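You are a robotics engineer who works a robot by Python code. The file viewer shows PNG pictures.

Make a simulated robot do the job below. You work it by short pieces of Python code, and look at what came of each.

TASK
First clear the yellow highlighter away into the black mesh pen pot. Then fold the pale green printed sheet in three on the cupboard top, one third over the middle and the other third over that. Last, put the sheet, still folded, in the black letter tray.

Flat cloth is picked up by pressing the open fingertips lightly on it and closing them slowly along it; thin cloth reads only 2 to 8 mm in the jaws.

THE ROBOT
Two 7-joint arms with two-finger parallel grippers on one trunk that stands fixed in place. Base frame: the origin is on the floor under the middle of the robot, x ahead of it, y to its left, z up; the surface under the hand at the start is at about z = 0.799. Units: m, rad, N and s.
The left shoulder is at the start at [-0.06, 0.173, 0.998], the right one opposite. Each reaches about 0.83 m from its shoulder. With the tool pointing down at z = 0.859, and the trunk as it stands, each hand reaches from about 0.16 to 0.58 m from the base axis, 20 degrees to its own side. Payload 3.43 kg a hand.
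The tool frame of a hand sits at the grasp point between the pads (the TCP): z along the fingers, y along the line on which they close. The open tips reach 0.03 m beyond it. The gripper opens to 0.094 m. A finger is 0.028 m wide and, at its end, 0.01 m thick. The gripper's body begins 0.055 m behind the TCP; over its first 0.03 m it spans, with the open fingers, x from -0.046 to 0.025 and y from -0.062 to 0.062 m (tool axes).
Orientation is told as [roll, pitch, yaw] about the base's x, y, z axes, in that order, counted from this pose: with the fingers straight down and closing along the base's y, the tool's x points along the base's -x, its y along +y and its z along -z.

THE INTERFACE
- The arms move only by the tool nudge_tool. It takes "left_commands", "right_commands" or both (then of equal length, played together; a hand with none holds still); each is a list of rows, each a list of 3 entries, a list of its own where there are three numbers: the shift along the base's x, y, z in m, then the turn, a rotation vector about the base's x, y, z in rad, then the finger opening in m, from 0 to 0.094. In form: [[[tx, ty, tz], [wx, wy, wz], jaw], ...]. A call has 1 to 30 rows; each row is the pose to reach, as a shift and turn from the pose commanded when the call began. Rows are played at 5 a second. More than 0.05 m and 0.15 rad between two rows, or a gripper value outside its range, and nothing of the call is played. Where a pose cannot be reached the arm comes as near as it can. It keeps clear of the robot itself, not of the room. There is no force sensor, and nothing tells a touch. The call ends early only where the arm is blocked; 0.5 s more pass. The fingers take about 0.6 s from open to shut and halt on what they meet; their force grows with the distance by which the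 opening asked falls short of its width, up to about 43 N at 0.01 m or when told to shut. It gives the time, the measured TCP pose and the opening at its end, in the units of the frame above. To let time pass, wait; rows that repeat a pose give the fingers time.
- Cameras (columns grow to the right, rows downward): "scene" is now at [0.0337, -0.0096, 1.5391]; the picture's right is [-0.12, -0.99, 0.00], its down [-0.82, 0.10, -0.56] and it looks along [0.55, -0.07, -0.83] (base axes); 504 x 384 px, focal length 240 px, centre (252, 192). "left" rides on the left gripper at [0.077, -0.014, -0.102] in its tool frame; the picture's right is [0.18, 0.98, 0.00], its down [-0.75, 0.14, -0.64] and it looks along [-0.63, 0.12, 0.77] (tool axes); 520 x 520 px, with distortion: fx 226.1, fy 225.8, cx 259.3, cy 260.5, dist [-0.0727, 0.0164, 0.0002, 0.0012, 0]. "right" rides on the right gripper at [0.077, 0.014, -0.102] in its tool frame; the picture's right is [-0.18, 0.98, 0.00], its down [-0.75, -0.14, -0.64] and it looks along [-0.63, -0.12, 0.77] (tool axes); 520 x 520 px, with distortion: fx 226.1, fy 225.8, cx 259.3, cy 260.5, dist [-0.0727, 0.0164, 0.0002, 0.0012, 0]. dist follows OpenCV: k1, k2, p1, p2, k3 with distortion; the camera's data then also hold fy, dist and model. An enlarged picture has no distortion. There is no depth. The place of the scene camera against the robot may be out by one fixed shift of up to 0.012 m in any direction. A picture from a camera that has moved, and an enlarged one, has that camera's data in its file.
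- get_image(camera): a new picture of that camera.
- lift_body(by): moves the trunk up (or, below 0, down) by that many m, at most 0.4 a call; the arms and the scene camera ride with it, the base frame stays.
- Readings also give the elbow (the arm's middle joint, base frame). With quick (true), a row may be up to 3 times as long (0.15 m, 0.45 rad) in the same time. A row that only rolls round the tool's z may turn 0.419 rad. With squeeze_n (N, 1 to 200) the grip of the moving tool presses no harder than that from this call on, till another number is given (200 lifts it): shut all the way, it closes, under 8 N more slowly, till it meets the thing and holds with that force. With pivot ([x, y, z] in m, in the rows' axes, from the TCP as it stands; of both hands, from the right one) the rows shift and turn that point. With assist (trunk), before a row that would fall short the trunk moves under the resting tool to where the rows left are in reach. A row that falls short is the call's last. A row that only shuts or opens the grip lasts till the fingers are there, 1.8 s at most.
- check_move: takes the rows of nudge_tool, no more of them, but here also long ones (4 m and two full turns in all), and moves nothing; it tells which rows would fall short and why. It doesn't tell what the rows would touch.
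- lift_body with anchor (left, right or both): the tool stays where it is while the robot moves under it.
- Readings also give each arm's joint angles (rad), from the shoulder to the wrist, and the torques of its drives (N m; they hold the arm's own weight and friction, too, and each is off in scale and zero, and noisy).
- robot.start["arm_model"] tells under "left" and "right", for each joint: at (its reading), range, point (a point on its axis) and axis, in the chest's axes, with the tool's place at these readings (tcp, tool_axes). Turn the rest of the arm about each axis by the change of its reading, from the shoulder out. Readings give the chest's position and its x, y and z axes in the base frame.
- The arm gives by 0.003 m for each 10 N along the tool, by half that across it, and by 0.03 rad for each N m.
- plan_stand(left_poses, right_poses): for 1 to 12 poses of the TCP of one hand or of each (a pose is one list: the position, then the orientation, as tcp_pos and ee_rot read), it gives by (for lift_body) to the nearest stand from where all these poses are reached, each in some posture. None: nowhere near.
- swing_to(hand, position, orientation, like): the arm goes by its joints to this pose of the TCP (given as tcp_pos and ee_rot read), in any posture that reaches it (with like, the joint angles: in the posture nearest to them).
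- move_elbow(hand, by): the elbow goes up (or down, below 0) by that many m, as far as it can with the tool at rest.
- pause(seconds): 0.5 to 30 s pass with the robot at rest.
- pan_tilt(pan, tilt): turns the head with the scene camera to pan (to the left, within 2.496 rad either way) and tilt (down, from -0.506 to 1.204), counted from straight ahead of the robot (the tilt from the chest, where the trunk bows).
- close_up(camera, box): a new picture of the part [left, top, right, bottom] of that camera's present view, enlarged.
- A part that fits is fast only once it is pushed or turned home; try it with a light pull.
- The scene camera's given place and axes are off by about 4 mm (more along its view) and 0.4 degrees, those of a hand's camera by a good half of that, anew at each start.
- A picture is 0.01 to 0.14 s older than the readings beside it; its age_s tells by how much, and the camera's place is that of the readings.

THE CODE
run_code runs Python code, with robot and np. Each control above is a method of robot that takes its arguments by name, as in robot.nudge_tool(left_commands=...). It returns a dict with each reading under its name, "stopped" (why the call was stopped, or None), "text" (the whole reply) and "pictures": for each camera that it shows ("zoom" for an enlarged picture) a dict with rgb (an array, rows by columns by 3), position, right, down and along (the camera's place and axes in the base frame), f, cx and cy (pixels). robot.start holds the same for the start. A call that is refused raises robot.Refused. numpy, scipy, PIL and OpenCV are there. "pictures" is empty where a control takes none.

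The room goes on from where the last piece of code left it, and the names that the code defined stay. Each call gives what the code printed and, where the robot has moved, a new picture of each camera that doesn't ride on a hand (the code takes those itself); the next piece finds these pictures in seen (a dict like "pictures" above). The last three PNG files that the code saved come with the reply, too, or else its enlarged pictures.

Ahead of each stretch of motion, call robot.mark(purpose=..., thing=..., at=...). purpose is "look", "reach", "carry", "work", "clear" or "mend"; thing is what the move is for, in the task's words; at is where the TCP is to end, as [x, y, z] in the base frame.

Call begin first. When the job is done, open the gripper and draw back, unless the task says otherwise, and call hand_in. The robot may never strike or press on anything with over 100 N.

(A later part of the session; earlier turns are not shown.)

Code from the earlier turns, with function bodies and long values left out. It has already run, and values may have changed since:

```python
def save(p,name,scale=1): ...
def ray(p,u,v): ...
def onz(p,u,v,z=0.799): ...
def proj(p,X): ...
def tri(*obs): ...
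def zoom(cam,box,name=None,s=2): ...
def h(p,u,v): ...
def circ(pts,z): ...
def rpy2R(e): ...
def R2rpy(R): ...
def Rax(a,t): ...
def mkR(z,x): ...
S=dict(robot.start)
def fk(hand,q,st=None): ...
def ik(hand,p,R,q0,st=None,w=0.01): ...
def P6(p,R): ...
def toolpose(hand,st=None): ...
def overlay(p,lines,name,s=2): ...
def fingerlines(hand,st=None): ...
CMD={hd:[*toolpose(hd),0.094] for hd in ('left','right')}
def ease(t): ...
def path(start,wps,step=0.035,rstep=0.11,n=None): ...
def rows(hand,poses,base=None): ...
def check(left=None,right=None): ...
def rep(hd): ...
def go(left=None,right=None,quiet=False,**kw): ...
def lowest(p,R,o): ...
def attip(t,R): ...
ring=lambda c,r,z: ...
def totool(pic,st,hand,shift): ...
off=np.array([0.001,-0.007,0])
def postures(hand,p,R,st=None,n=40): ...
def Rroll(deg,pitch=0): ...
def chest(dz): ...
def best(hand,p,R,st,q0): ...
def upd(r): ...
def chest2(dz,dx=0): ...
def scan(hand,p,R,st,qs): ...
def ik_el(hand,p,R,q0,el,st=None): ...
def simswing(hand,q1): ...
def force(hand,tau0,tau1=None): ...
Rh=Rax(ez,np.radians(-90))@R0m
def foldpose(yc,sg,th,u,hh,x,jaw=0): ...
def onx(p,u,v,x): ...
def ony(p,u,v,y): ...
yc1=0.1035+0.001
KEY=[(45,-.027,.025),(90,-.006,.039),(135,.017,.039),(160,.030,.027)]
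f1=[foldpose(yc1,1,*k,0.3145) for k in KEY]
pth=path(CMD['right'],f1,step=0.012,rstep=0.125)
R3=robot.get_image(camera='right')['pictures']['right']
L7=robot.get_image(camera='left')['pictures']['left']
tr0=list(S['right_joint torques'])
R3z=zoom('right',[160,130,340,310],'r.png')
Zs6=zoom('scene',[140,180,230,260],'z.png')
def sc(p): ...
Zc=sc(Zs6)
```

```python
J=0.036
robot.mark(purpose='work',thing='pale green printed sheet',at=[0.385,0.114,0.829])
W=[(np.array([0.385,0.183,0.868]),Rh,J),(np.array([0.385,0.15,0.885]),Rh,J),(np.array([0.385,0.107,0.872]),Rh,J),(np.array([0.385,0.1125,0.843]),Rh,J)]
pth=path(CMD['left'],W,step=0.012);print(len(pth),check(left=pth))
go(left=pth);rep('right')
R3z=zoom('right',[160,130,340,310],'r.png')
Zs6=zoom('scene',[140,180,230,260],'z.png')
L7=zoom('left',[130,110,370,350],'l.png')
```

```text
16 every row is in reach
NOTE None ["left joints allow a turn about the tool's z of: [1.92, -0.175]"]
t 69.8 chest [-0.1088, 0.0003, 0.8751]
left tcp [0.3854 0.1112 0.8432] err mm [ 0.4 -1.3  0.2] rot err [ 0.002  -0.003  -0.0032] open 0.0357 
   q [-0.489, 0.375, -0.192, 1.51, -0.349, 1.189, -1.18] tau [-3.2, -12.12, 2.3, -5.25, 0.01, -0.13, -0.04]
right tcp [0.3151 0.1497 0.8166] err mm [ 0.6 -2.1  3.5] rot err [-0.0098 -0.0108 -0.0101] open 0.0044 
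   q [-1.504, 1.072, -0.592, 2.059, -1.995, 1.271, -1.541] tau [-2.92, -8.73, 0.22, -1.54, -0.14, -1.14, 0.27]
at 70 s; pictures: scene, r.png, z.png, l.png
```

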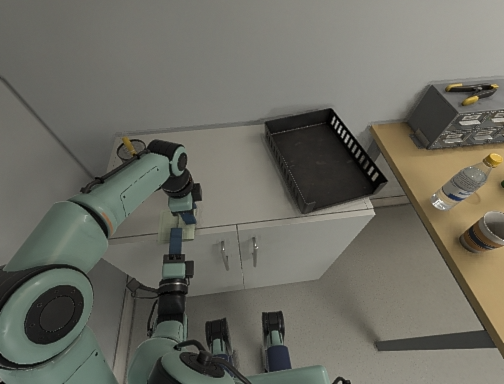

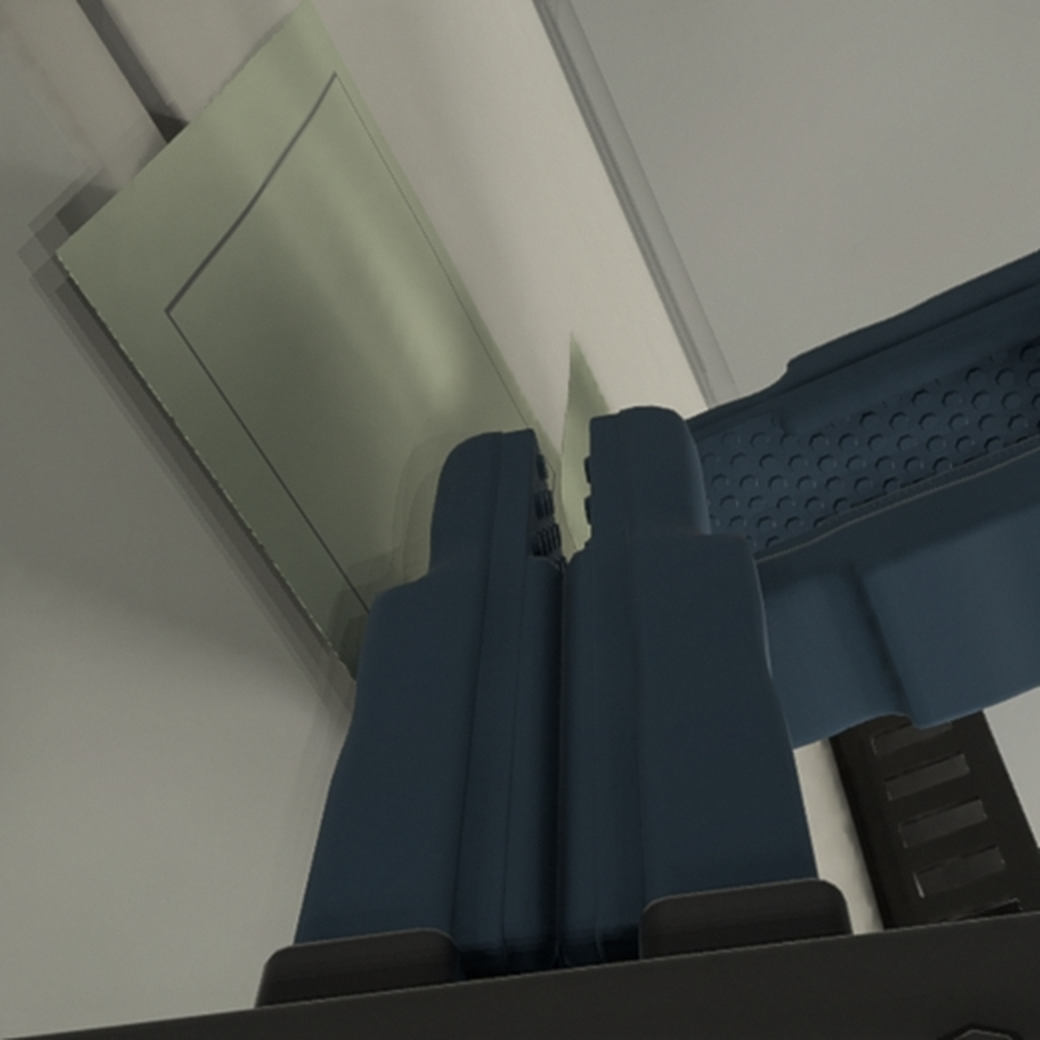

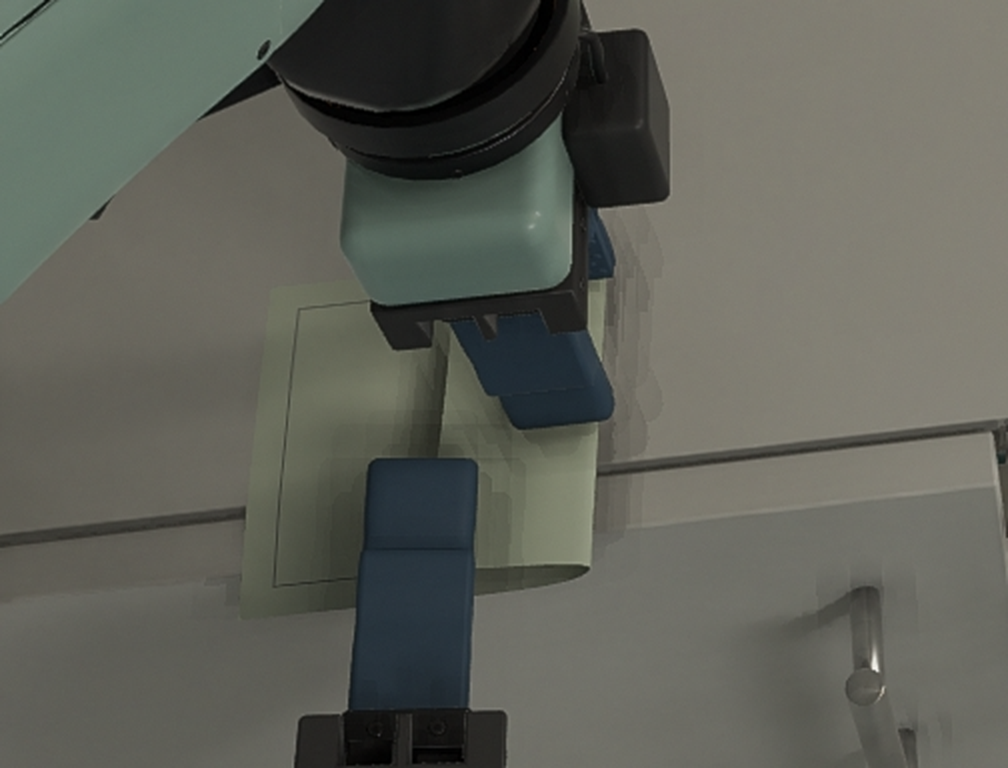

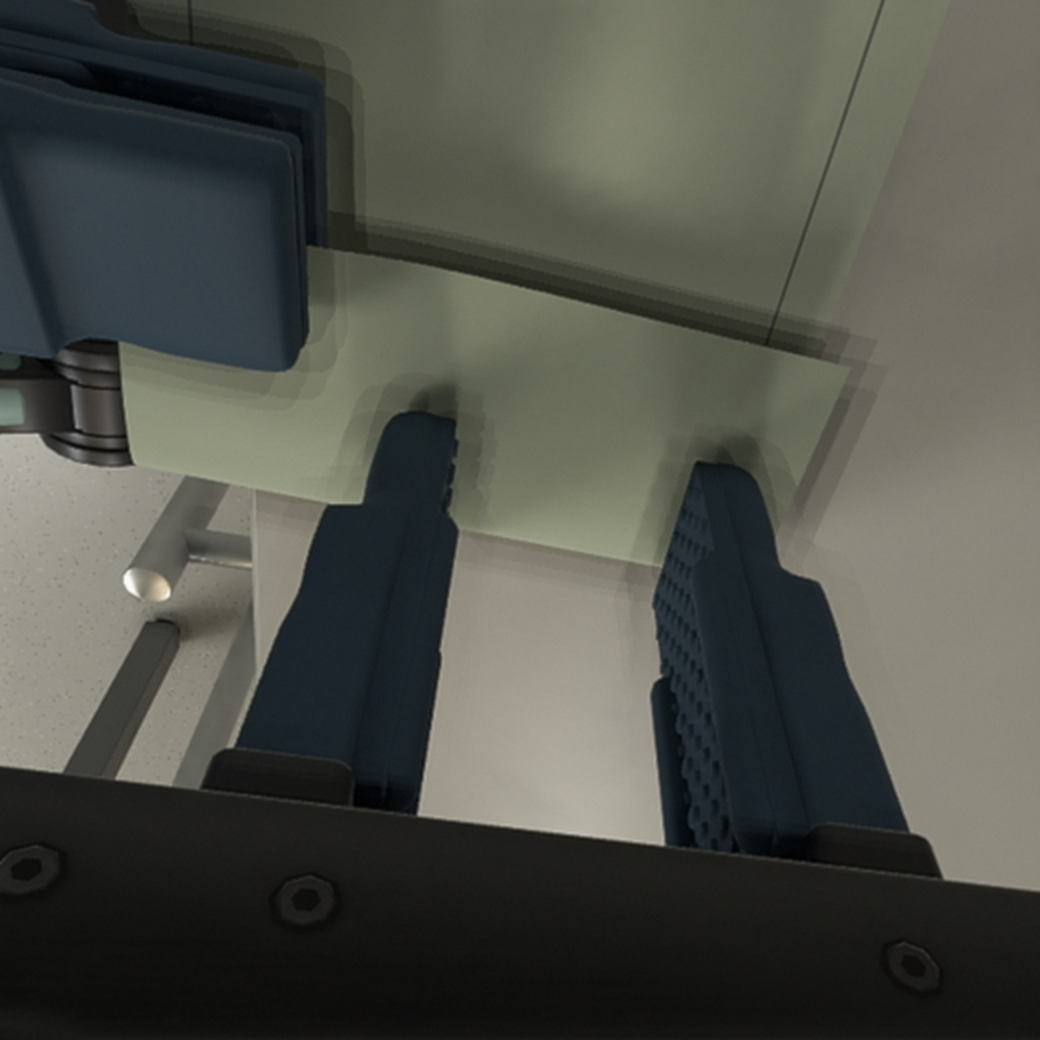

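```python
Zc=sc(Zs6)
print('far corner',tri(h(L7,852,368),h(R3z,572,333)))
print('edge near tip',onz(*h(L7,308,244),0.817),'edge mid',onz(*h(L7,600,303),0.815))
print('bulb',onz(*h(L7,132,463),0.805),onz(*h(L7,460,532),0.805),onz(*h(L7,657,568),0.805),'scene',onz(*h(Zc,590,570),0.805),onz(*h(Zc,606,280),0.805))
print('far side',onz(*h(L7,950,0),0.8),onz(*h(L7,835,310),0.8))
print('held end',onz(*h(Zc,240,618),0.798),onz(*h(Zc,271,287),0.8))
```

```text
far corner (array([0.4205, 0.1446, 0.816 ]), [0.0014, 0.0014])
edge near tip [0.3434 0.1466 0.817 ] edge mid [0.3827 0.1454 0.815 ]
bulb [0.3125 0.1021 0.805 ] [0.3677 0.0985 0.805 ] [0.4038 0.0973 0.805 ] scene [0.3134 0.1065 0.805 ] [0.4066 0.1028 0.805 ]
far side [0.4204 0.186  0.8   ] [0.4204 0.1459 0.8   ]
held end [0.3142 0.2045 0.798 ] [0.4196 0.2046 0.8   ]
at 70 s; pictures: none, as the robot has not moved
```

```python
t0=list(S['left_joint torques'])
W=[(np.array([0.385,0.1165,0.835]),Rh,J),(np.array([0.385,0.1165,0.828]),Rh,J)]
go(left=path(CMD['left'],W,step=0.003));print(force('left',t0));rep('right')
Zs6=zoom('scene',[140,180,230,260],'z.png')
L7=zoom('left',[130,110,370,350],'l.png')
```

```text
NOTE None ["left joints allow a turn about the tool's z of: [1.92, 0.0]"]
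t 71.9 chest [-0.1093, 0.0005, 0.8748]
left tcp [0.3844 0.1148 0.8322] err mm [-0.6 -1.7  4.2] rot err [ 0.003   0.001  -0.0012] open 0.036 
   q [-0.471, 0.387, -0.195, 1.525, -0.349, 1.162, -1.185] tau [-2.27, -8.69, 1.91, -4.33, 0.1, -0.5, -0.05]
[-2.8521  1.2232  7.9695]
right tcp [0.3152 0.1497 0.8165] err mm [ 0.7 -2.1  3.4] rot err [-0.0078 -0.0108 -0.0081] open 0.0044 
   q [-1.503, 1.072, -0.593, 2.059, -1.997, 1.269, -1.539] tau [-3.36, -8.8, 0.34, -1.21, -0.19, -0.98, 0.27]
at 72 s; pictures: scene, z.png, l.png
```

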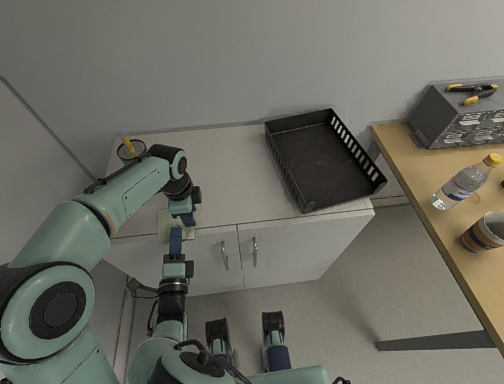

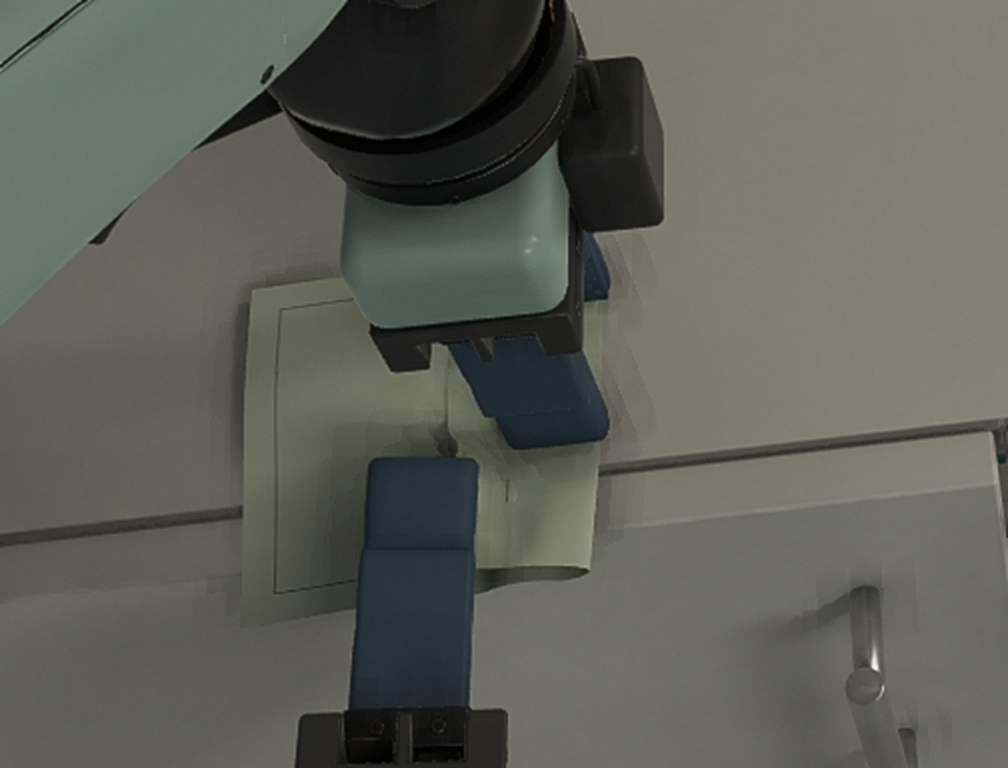

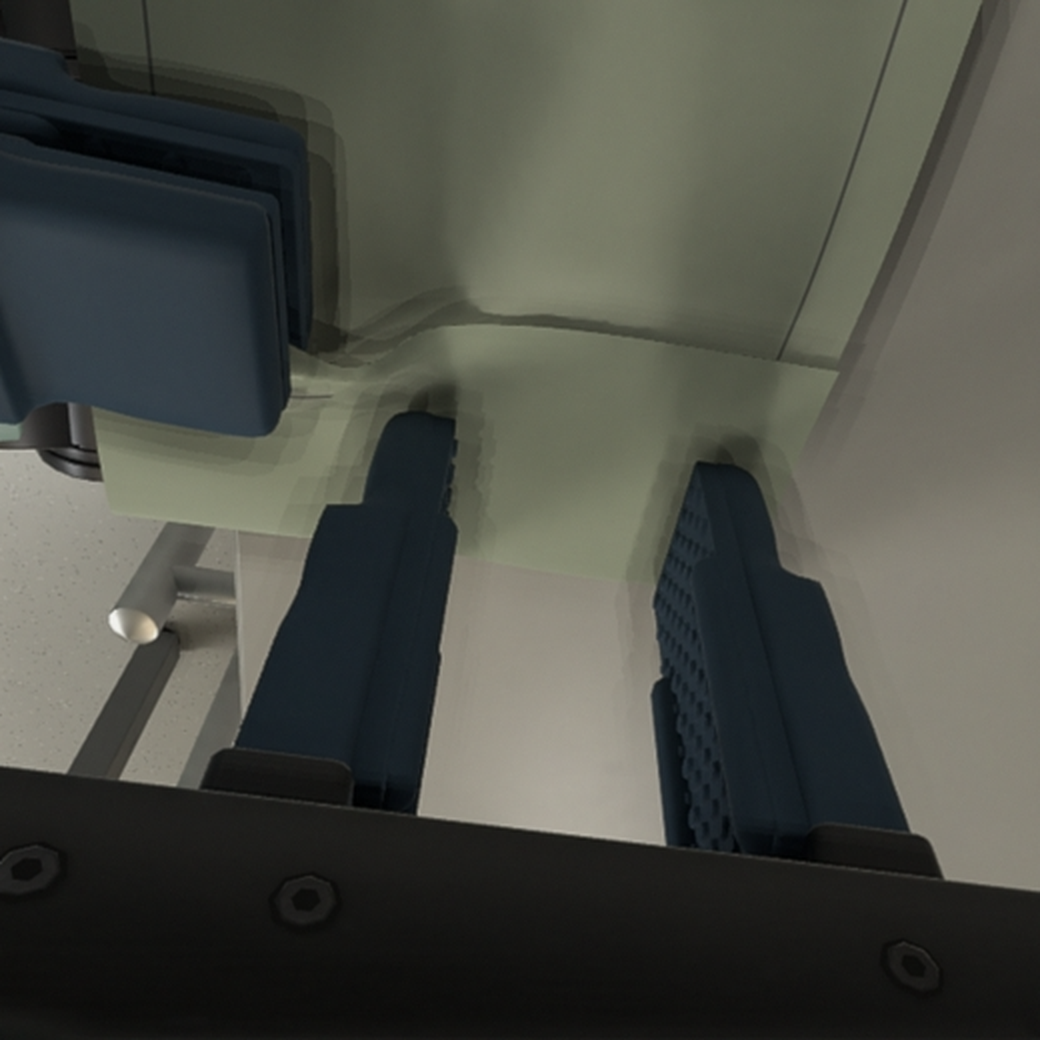

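```python
Zc=sc(Zs6)
print('flap edge',onz(*h(L7,838,372),0.802),onz(*h(L7,600,333),0.803),onz(*h(L7,470,323),0.803))
print('crease',onz(*h(L7,110,511),0.802),onz(*h(L7,240,530),0.802),onz(*h(L7,480,561),0.801),onz(*h(L7,640,583),0.801))
print('scene crease',onz(*h(Zc,589,572),0.802),onz(*h(Zc,599,450),0.801),onz(*h(Zc,601,305),0.801))
print('kink',tri(h(L7,331,396),h(Zc,508,480)))
La=zoom('left',[170,160,270,260],'l.png')
Ra_=zoom('right',[160,130,340,310],'r.png')
Za=zoom('scene',[160,205,205,250],'z.png')
```

```text
flap edge [0.4199 0.1457 0.802 ] [0.3846 0.1453 0.803 ] [0.3665 0.1433 0.803 ]
crease [0.3129 0.102  0.802 ] [0.3334 0.1022 0.802 ] [0.3729 0.1027 0.801 ] [0.4006 0.1033 0.801 ]
scene crease [0.314  0.1074 0.802 ] [0.352  0.1052 0.801 ] [0.4003 0.105  0.801 ]
kink (array([0.3464, 0.1297, 0.8022]), [0.0016, 0.0016])
at 72 s; pictures: l.png, r.png, z.png
```

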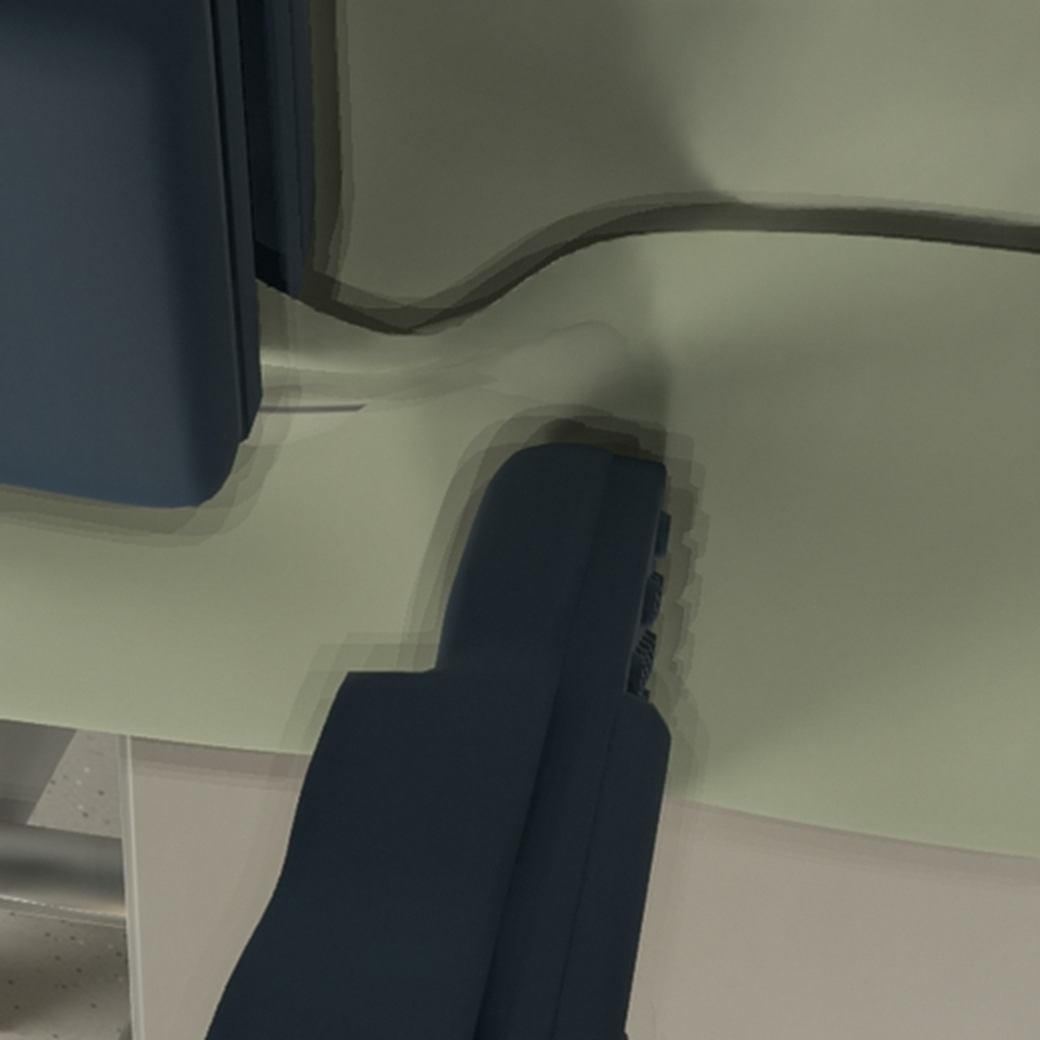

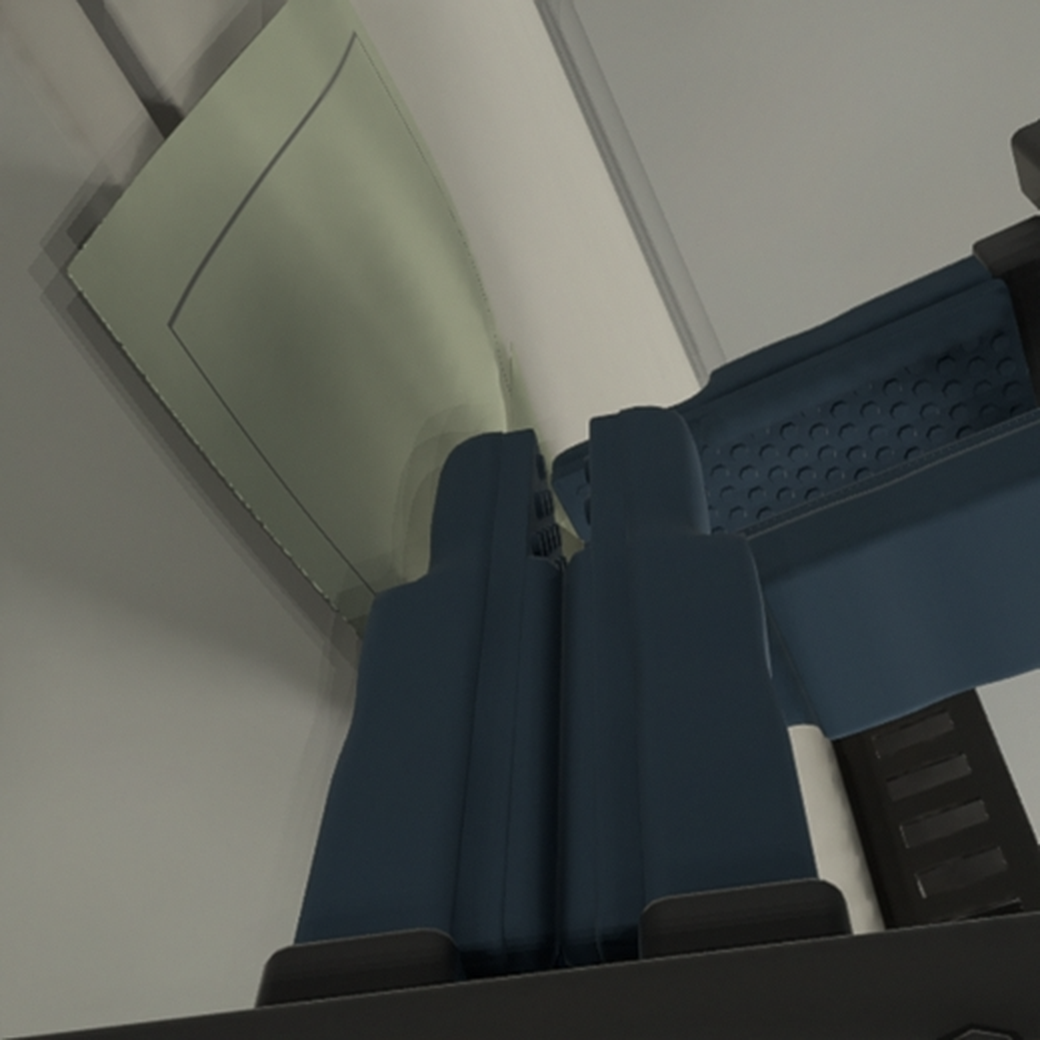

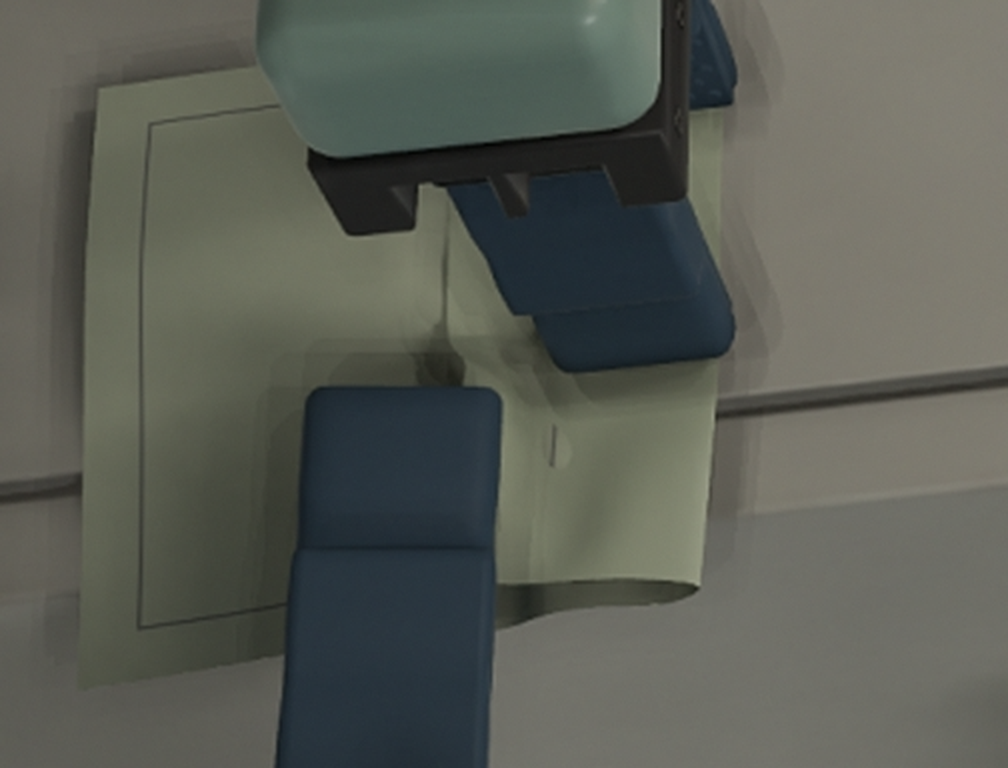

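```python
p0,Rq,_=CMD['right']
robot.mark(purpose='clear',thing='pale green printed sheet',at=[0.272,0.2,0.805])
W=[(np.array([0.3145,p0[1]+0.001,0.8225]),Rq,0.013),(np.array([0.305,0.173,0.824]),Rroll(80),0.015),(np.array([0.273,0.195,0.82]),Rroll(88),0.022),(np.array([0.272,0.202,0.804]),Rroll(90),0.03)]
pth=path(CMD['right'],W,step=0.007);print(len(pth),check(right=pth))
go(right=pth);rep('left')
Zs6=zoom('scene',[140,180,230,260],'z.png')
L7=zoom('left',[130,110,370,350],'l.png')
R4=zoom('right',[160,130,340,310],'r.png')
```

```text
16 every row is in reach
NOTE None ["right joints allow a turn about the tool's z of: [5.236, 0.0]"]
t 76.3 chest [-0.1089, 0.0007, 0.8751]
right tcp [0.272  0.2001 0.8025] err mm [ 0.  -1.9 -1.5] rot err [-0.002   0.0008 -0.0042] open 0.0302 
   q [-1.312, 1.072, -0.201, 1.944, -1.983, 1.546, -1.981] tau [-4.54, -13.11, 0.17, -3.26, -0.45, 1.05, 0.14]
left tcp [0.3849 0.1146 0.8319] err mm [-0.1 -1.9  3.9] rot err [ 0.001  -0.001  -0.0012] open 0.036 
   q [-0.471, 0.386, -0.195, 1.529, -0.349, 1.157, -1.185] tau [-2.2, -8.99, 1.61, -4.12, -0.05, -0.37, -0.02]
at 76 s; pictures: scene, z.png, l.png, r.png
```

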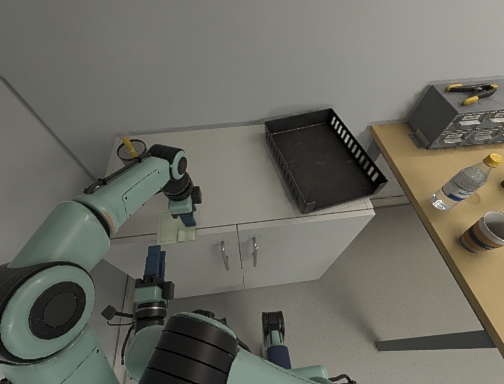

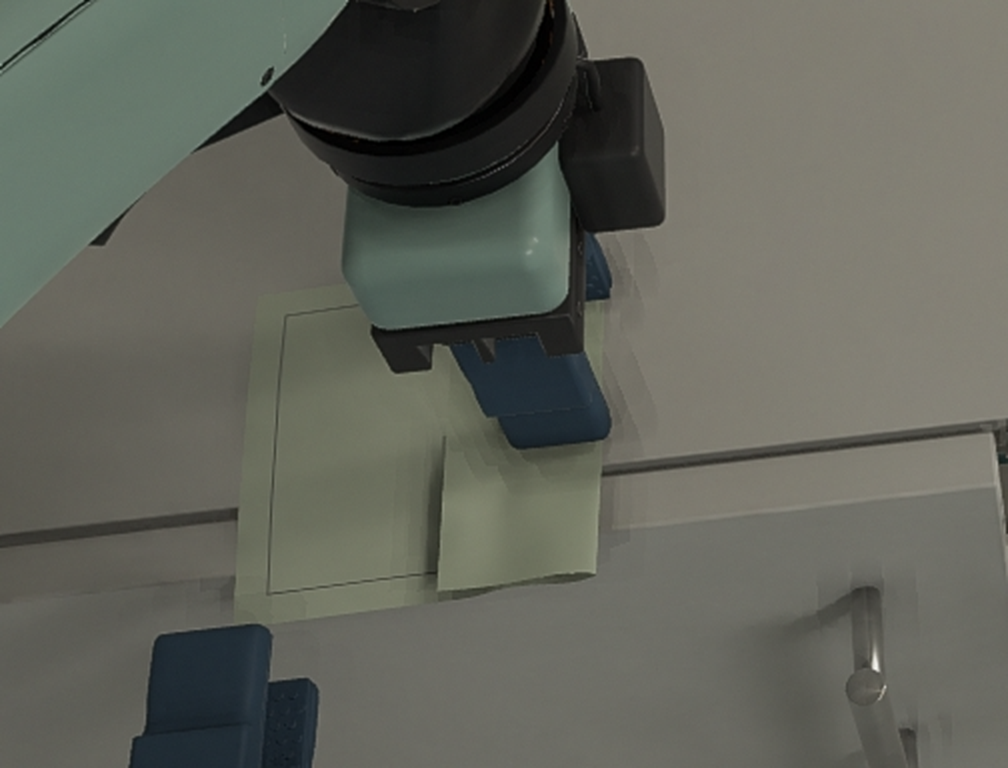

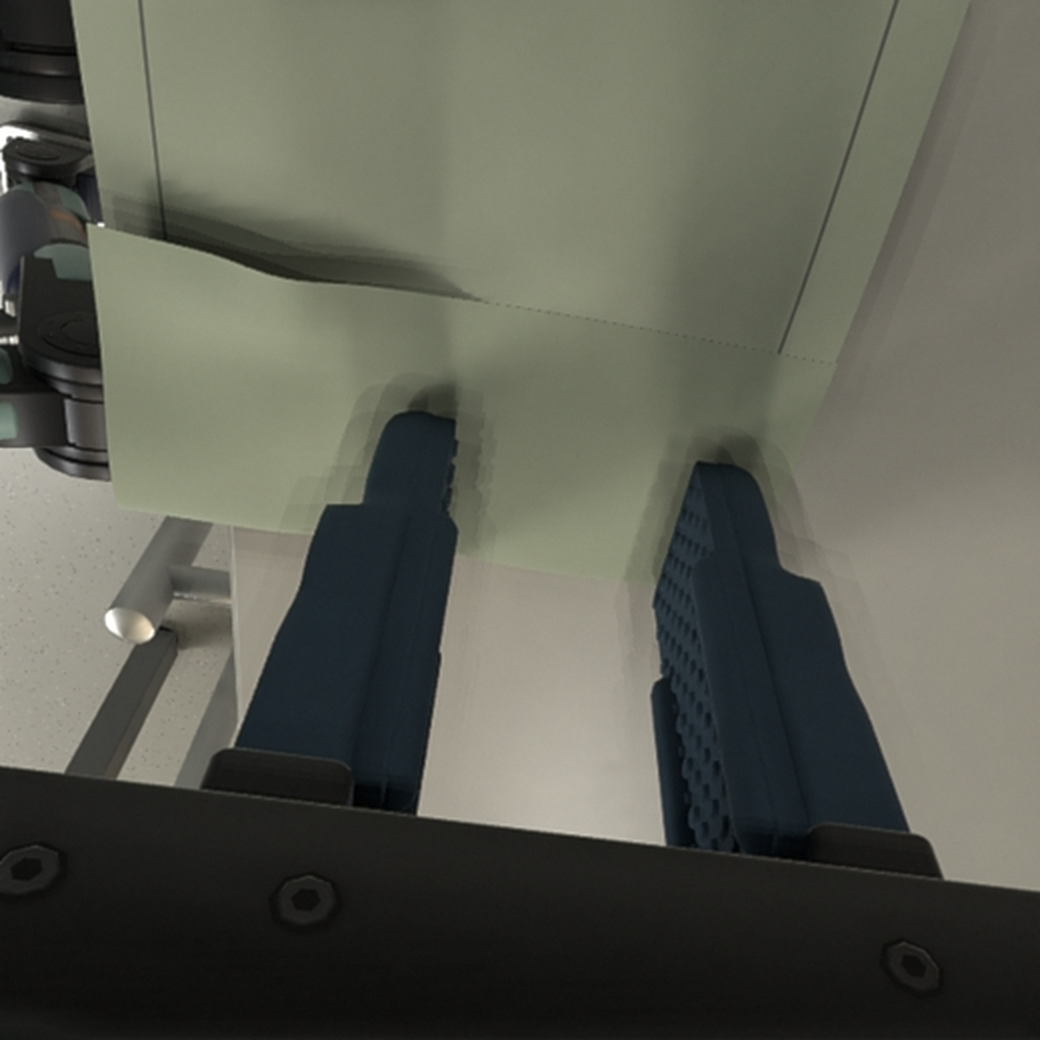

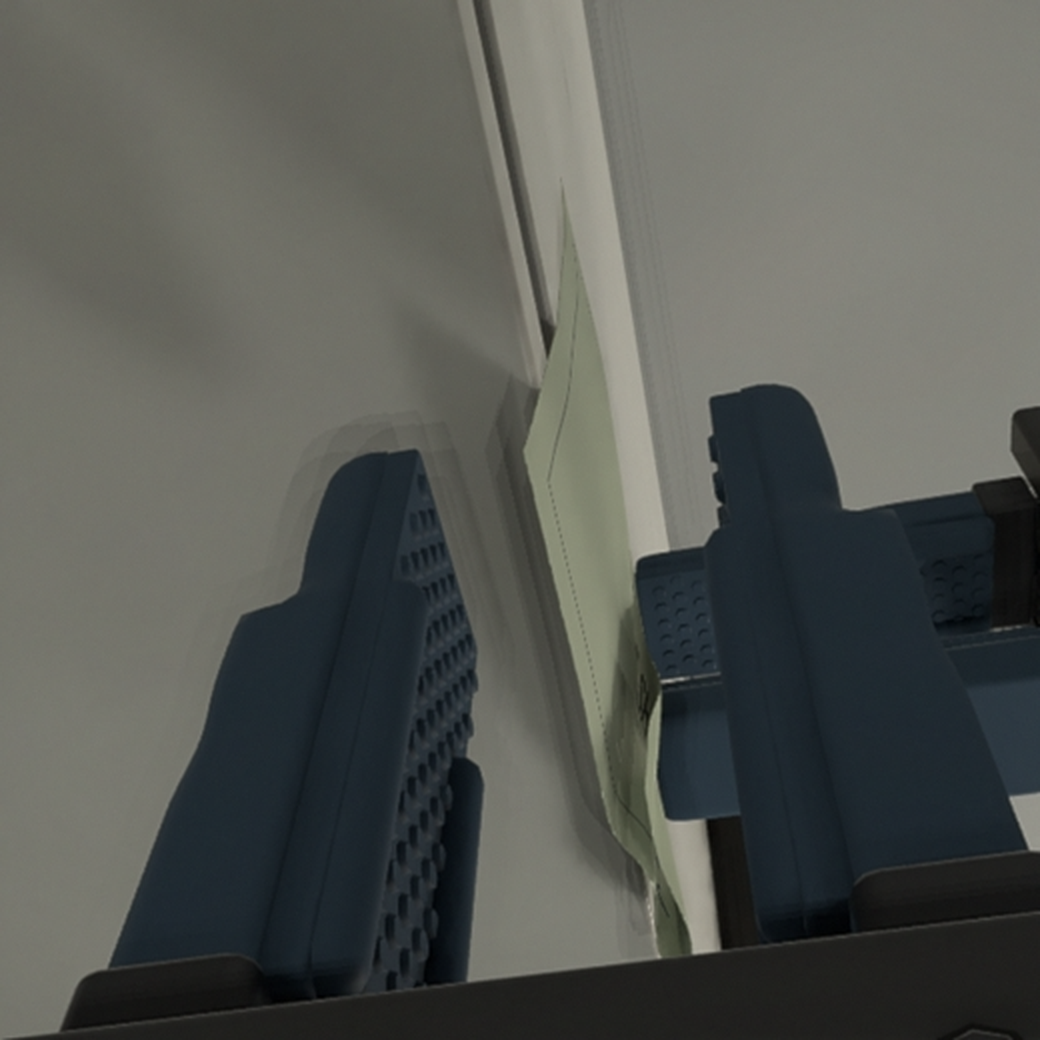

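```python
Zc=sc(Zs6)
print('flap edge',onz(*h(L7,836,365),0.802),onz(*h(L7,87,224),0.802),'scene',onz(*h(Zc,438,591),0.802))
print('end',tri(h(Zc,233,626),h(R4,525,452)),tri(h(Zc,259,295),h(R4,562,182)))
robot.mark(purpose='work',thing='pale green printed sheet',at=[0.385,0.095,0.829])
go(left=path(CMD['left'],[(np.array([0.385,0.1155,0.845]),Rh,J),(np.array([0.385,0.097,0.856]),Rh,J)],step=0.008))
Zs6=zoom('scene',[140,180,230,260],'z.png')
L7=zoom('left',[130,70,370,310],'l.png')
R4=zoom('right',[180,160,340,320],'r.png')
```

```text
flap edge [0.4183 0.1456 0.802 ] [0.3146 0.1459 0.802 ] scene [0.3138 0.1493 0.802 ]
end (array([0.3126, 0.2073, 0.7982]), [0.0009, 0.0009]) (array([0.4166, 0.2086, 0.8022]), [0.0012, 0.0012])
NOTE None ["left joints allow a turn about the tool's z of: [1.92, -0.175]"]
t 78.3 chest [-0.1101, 0.001, 0.8766]
left tcp [0.3834 0.0973 0.8562] err mm [-1.6  0.3  0.2] rot err [ 0.003  -0.     -0.0032] open 0.0359 
   q [-0.478, 0.386, -0.129, 1.471, -0.372, 1.236, -1.134] tau [-3.34, -12.03, 2.91, -5.34, -0.04, -0.09, 0.01]
at 78 s; pictures: scene, z.png, l.png, r.png
```

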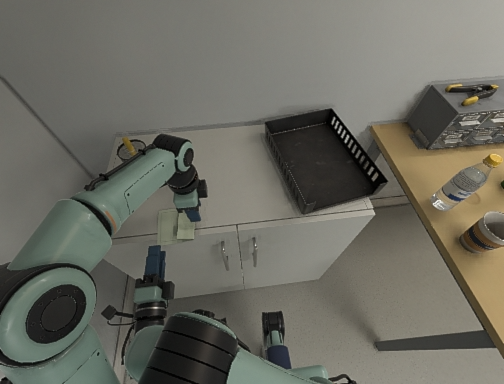

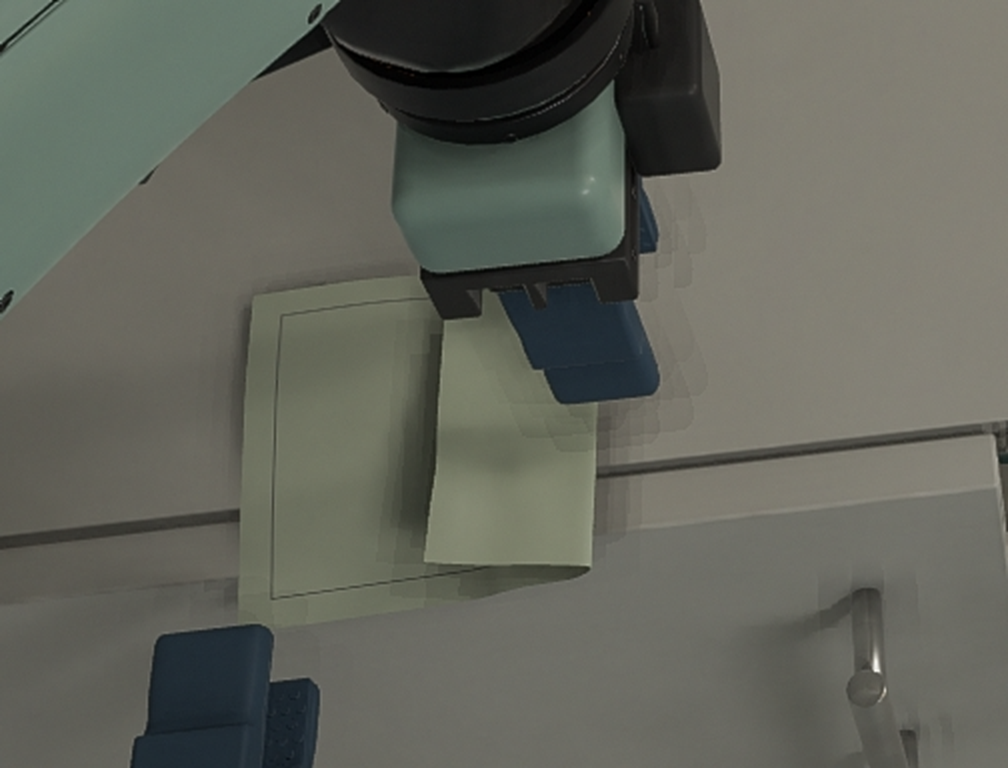

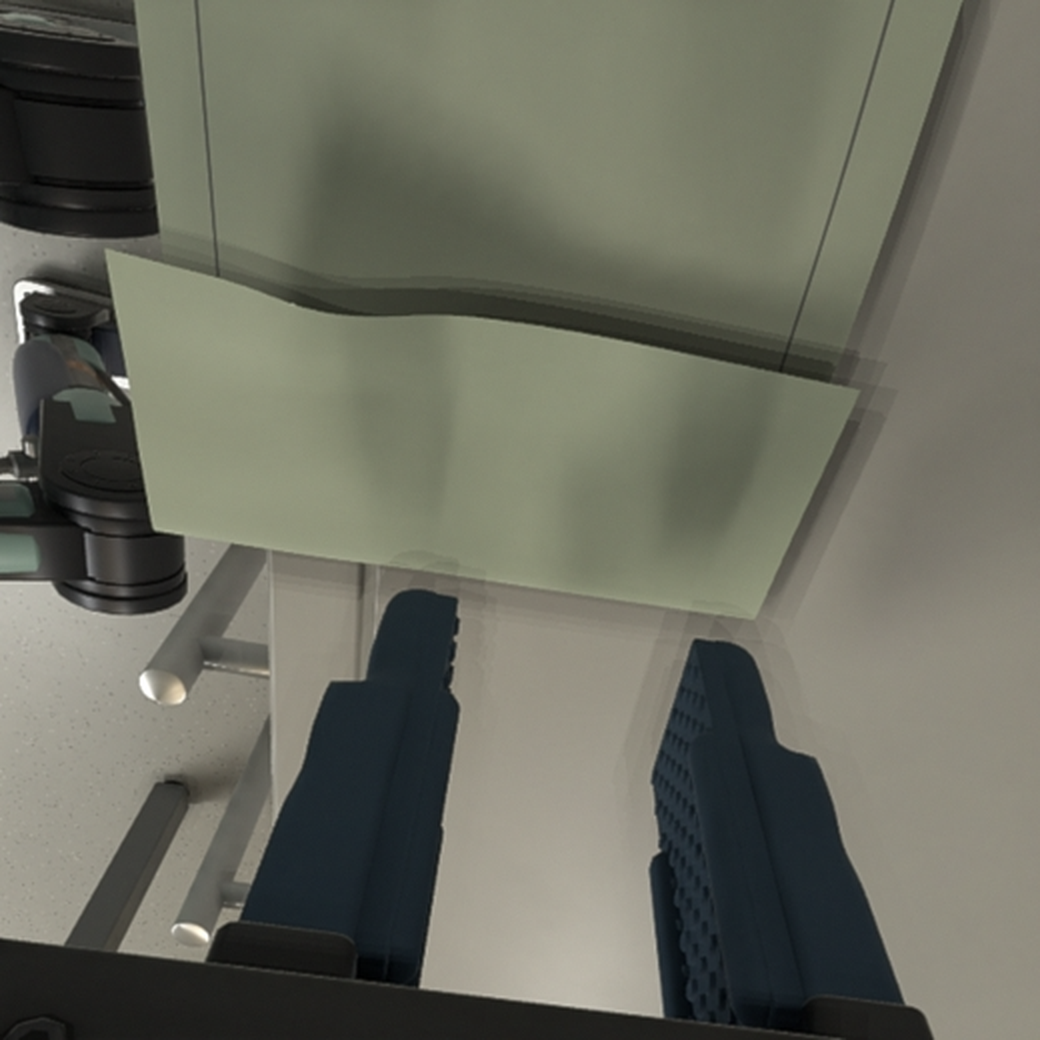

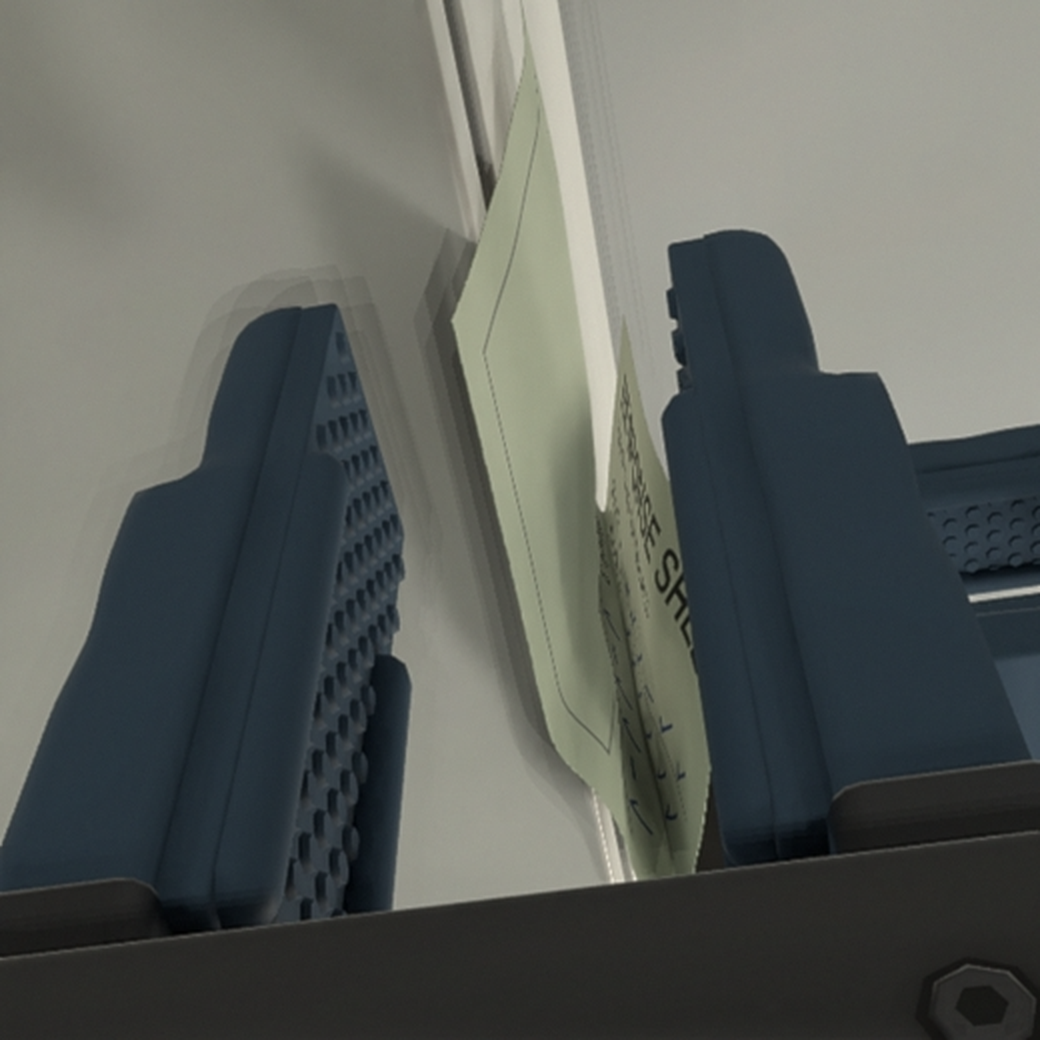

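```python
Zc=sc(Zs6)
print('flap far',tri(h(L7,860,391),h(R4,625,316)),'flap near',tri(h(L7,105,248),h(Zc,424,562)))
print('crease',onz(*h(L7,154,529),0.802),onz(*h(L7,450,572),0.801),onz(*h(L7,755,619),0.801),'scene',onz(*h(Zc,591,569),0.802),onz(*h(Zc,597,420),0.801))
print('end',tri(h(Zc,254,295),h(R4,528,42)),onx(*h(R4,452,320),0.3135),onz(*h(Zc,239,610),0.799))
print('box corner near',tri(h(Zc,272,599),h(R4,483,355)),'far',tri(h(Zc,282,315),h(R4,539,112)))
print('dent',onx(*h(R4,555,752),0.3145),onx(*h(R4,600,800),0.3145))
Le=zoom('left',[130,0,400,270],'l.png')
```

```text
flap far (array([0.4199, 0.1469, 0.8151]), [0.0016, 0.0016]) flap near (array([0.3154, 0.1468, 0.8213]), [0.0018, 0.0018])
crease [0.3116 0.0996 0.802 ] [0.3629 0.1006 0.801 ] [0.4199 0.1017 0.801 ] scene [0.3156 0.1073 0.802 ] [0.3626 0.1062 0.801 ]
end (array([0.4126, 0.2054, 0.807 ]), [0.0019, 0.0019]) [0.3135 0.2065 0.7976] [0.3167 0.2052 0.799 ]
box corner near (array([0.3197, 0.1974, 0.7988]), [0.0011, 0.0011]) far (array([0.4046, 0.1966, 0.8072]), [0.0018, 0.0018])
dent [0.3145 0.1385 0.7978] [0.3145 0.1278 0.8026]
at 78 s; pictures: l.png
```

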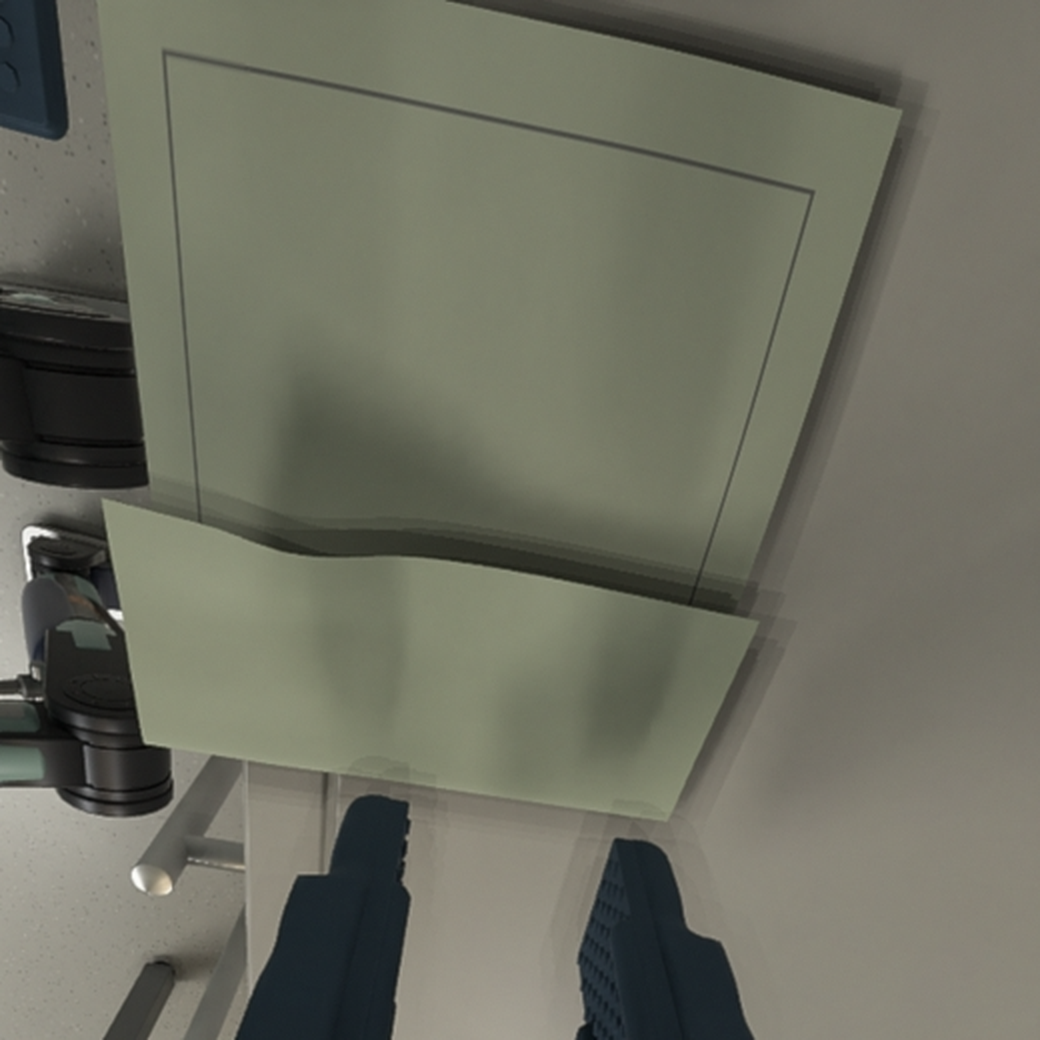

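```python
Rr=Rroll(90);yg=0.2065
lp=path(CMD['left'],[(np.array([0.3855,0.0985,0.838]),Rh,J),(np.array([0.3855,0.0985,0.8290]),Rh,J)],step=0.008,n=6)
rp=path(CMD['right'],[(np.array([0.295,yg,0.8035]),Rr,0.028),(np.array([0.2955,yg,0.8205]),Rr,0.018),(np.array([0.3145,yg,0.8205]),Rr,0.018)],step=0.005)
rp=[tuple(CMD['right'])]*1+rp
print(len(rp),check(left=lp+[lp[-1]]*(len(rp)-6),right=rp))
robot.mark(purpose='reach',thing='pale green printed sheet',at=[0.3145,0.205,0.812])
t0=list(S['left_joint torques'])
go(left=lp,right=rp);print(force('left',t0))
R2z=zoom('right',[200,150,330,280],'r.png')
Zs6=zoom('scene',[140,180,230,260],'z.png')
L7=zoom('left',[110,0,410,300],'l.png')
```

```text
16 every row is in reach
NOTE None ["left joints allow a turn about the tool's z of: [2.094, -2.443]", "right joints allow a turn about the tool's z of: [5.585, -0.698]"]
t 82.0 chest [-0.1103, 0.0009, 0.8766]
left tcp [0.3855 0.099  0.8307] err mm [0.  0.5 1.7] rot err [ 0.003  -0.     -0.0032] open 0.0359 
   q [-0.457, 0.407, -0.133, 1.515, -0.377, 1.166, -1.131] tau [-2.72, -10.12, 2.11, -4.36, 0.05, -0.21, -0.03]
right tcp [0.3143 0.2047 0.8202] err mm [-0.2 -1.8 -0.3] rot err [-0.003   0.0018 -0.0082] open 0.0184 
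   q [-1.269, 1.044, -0.248, 1.862, -2.04, 1.459, -2.051] tau [-4.83, -14.18, 0.04, -3.9, -0.59, 0.98, 0.07]
[-0.6342  0.0255  4.5843]
at 82 s; pictures: scene, r.png, z.png, l.png
```

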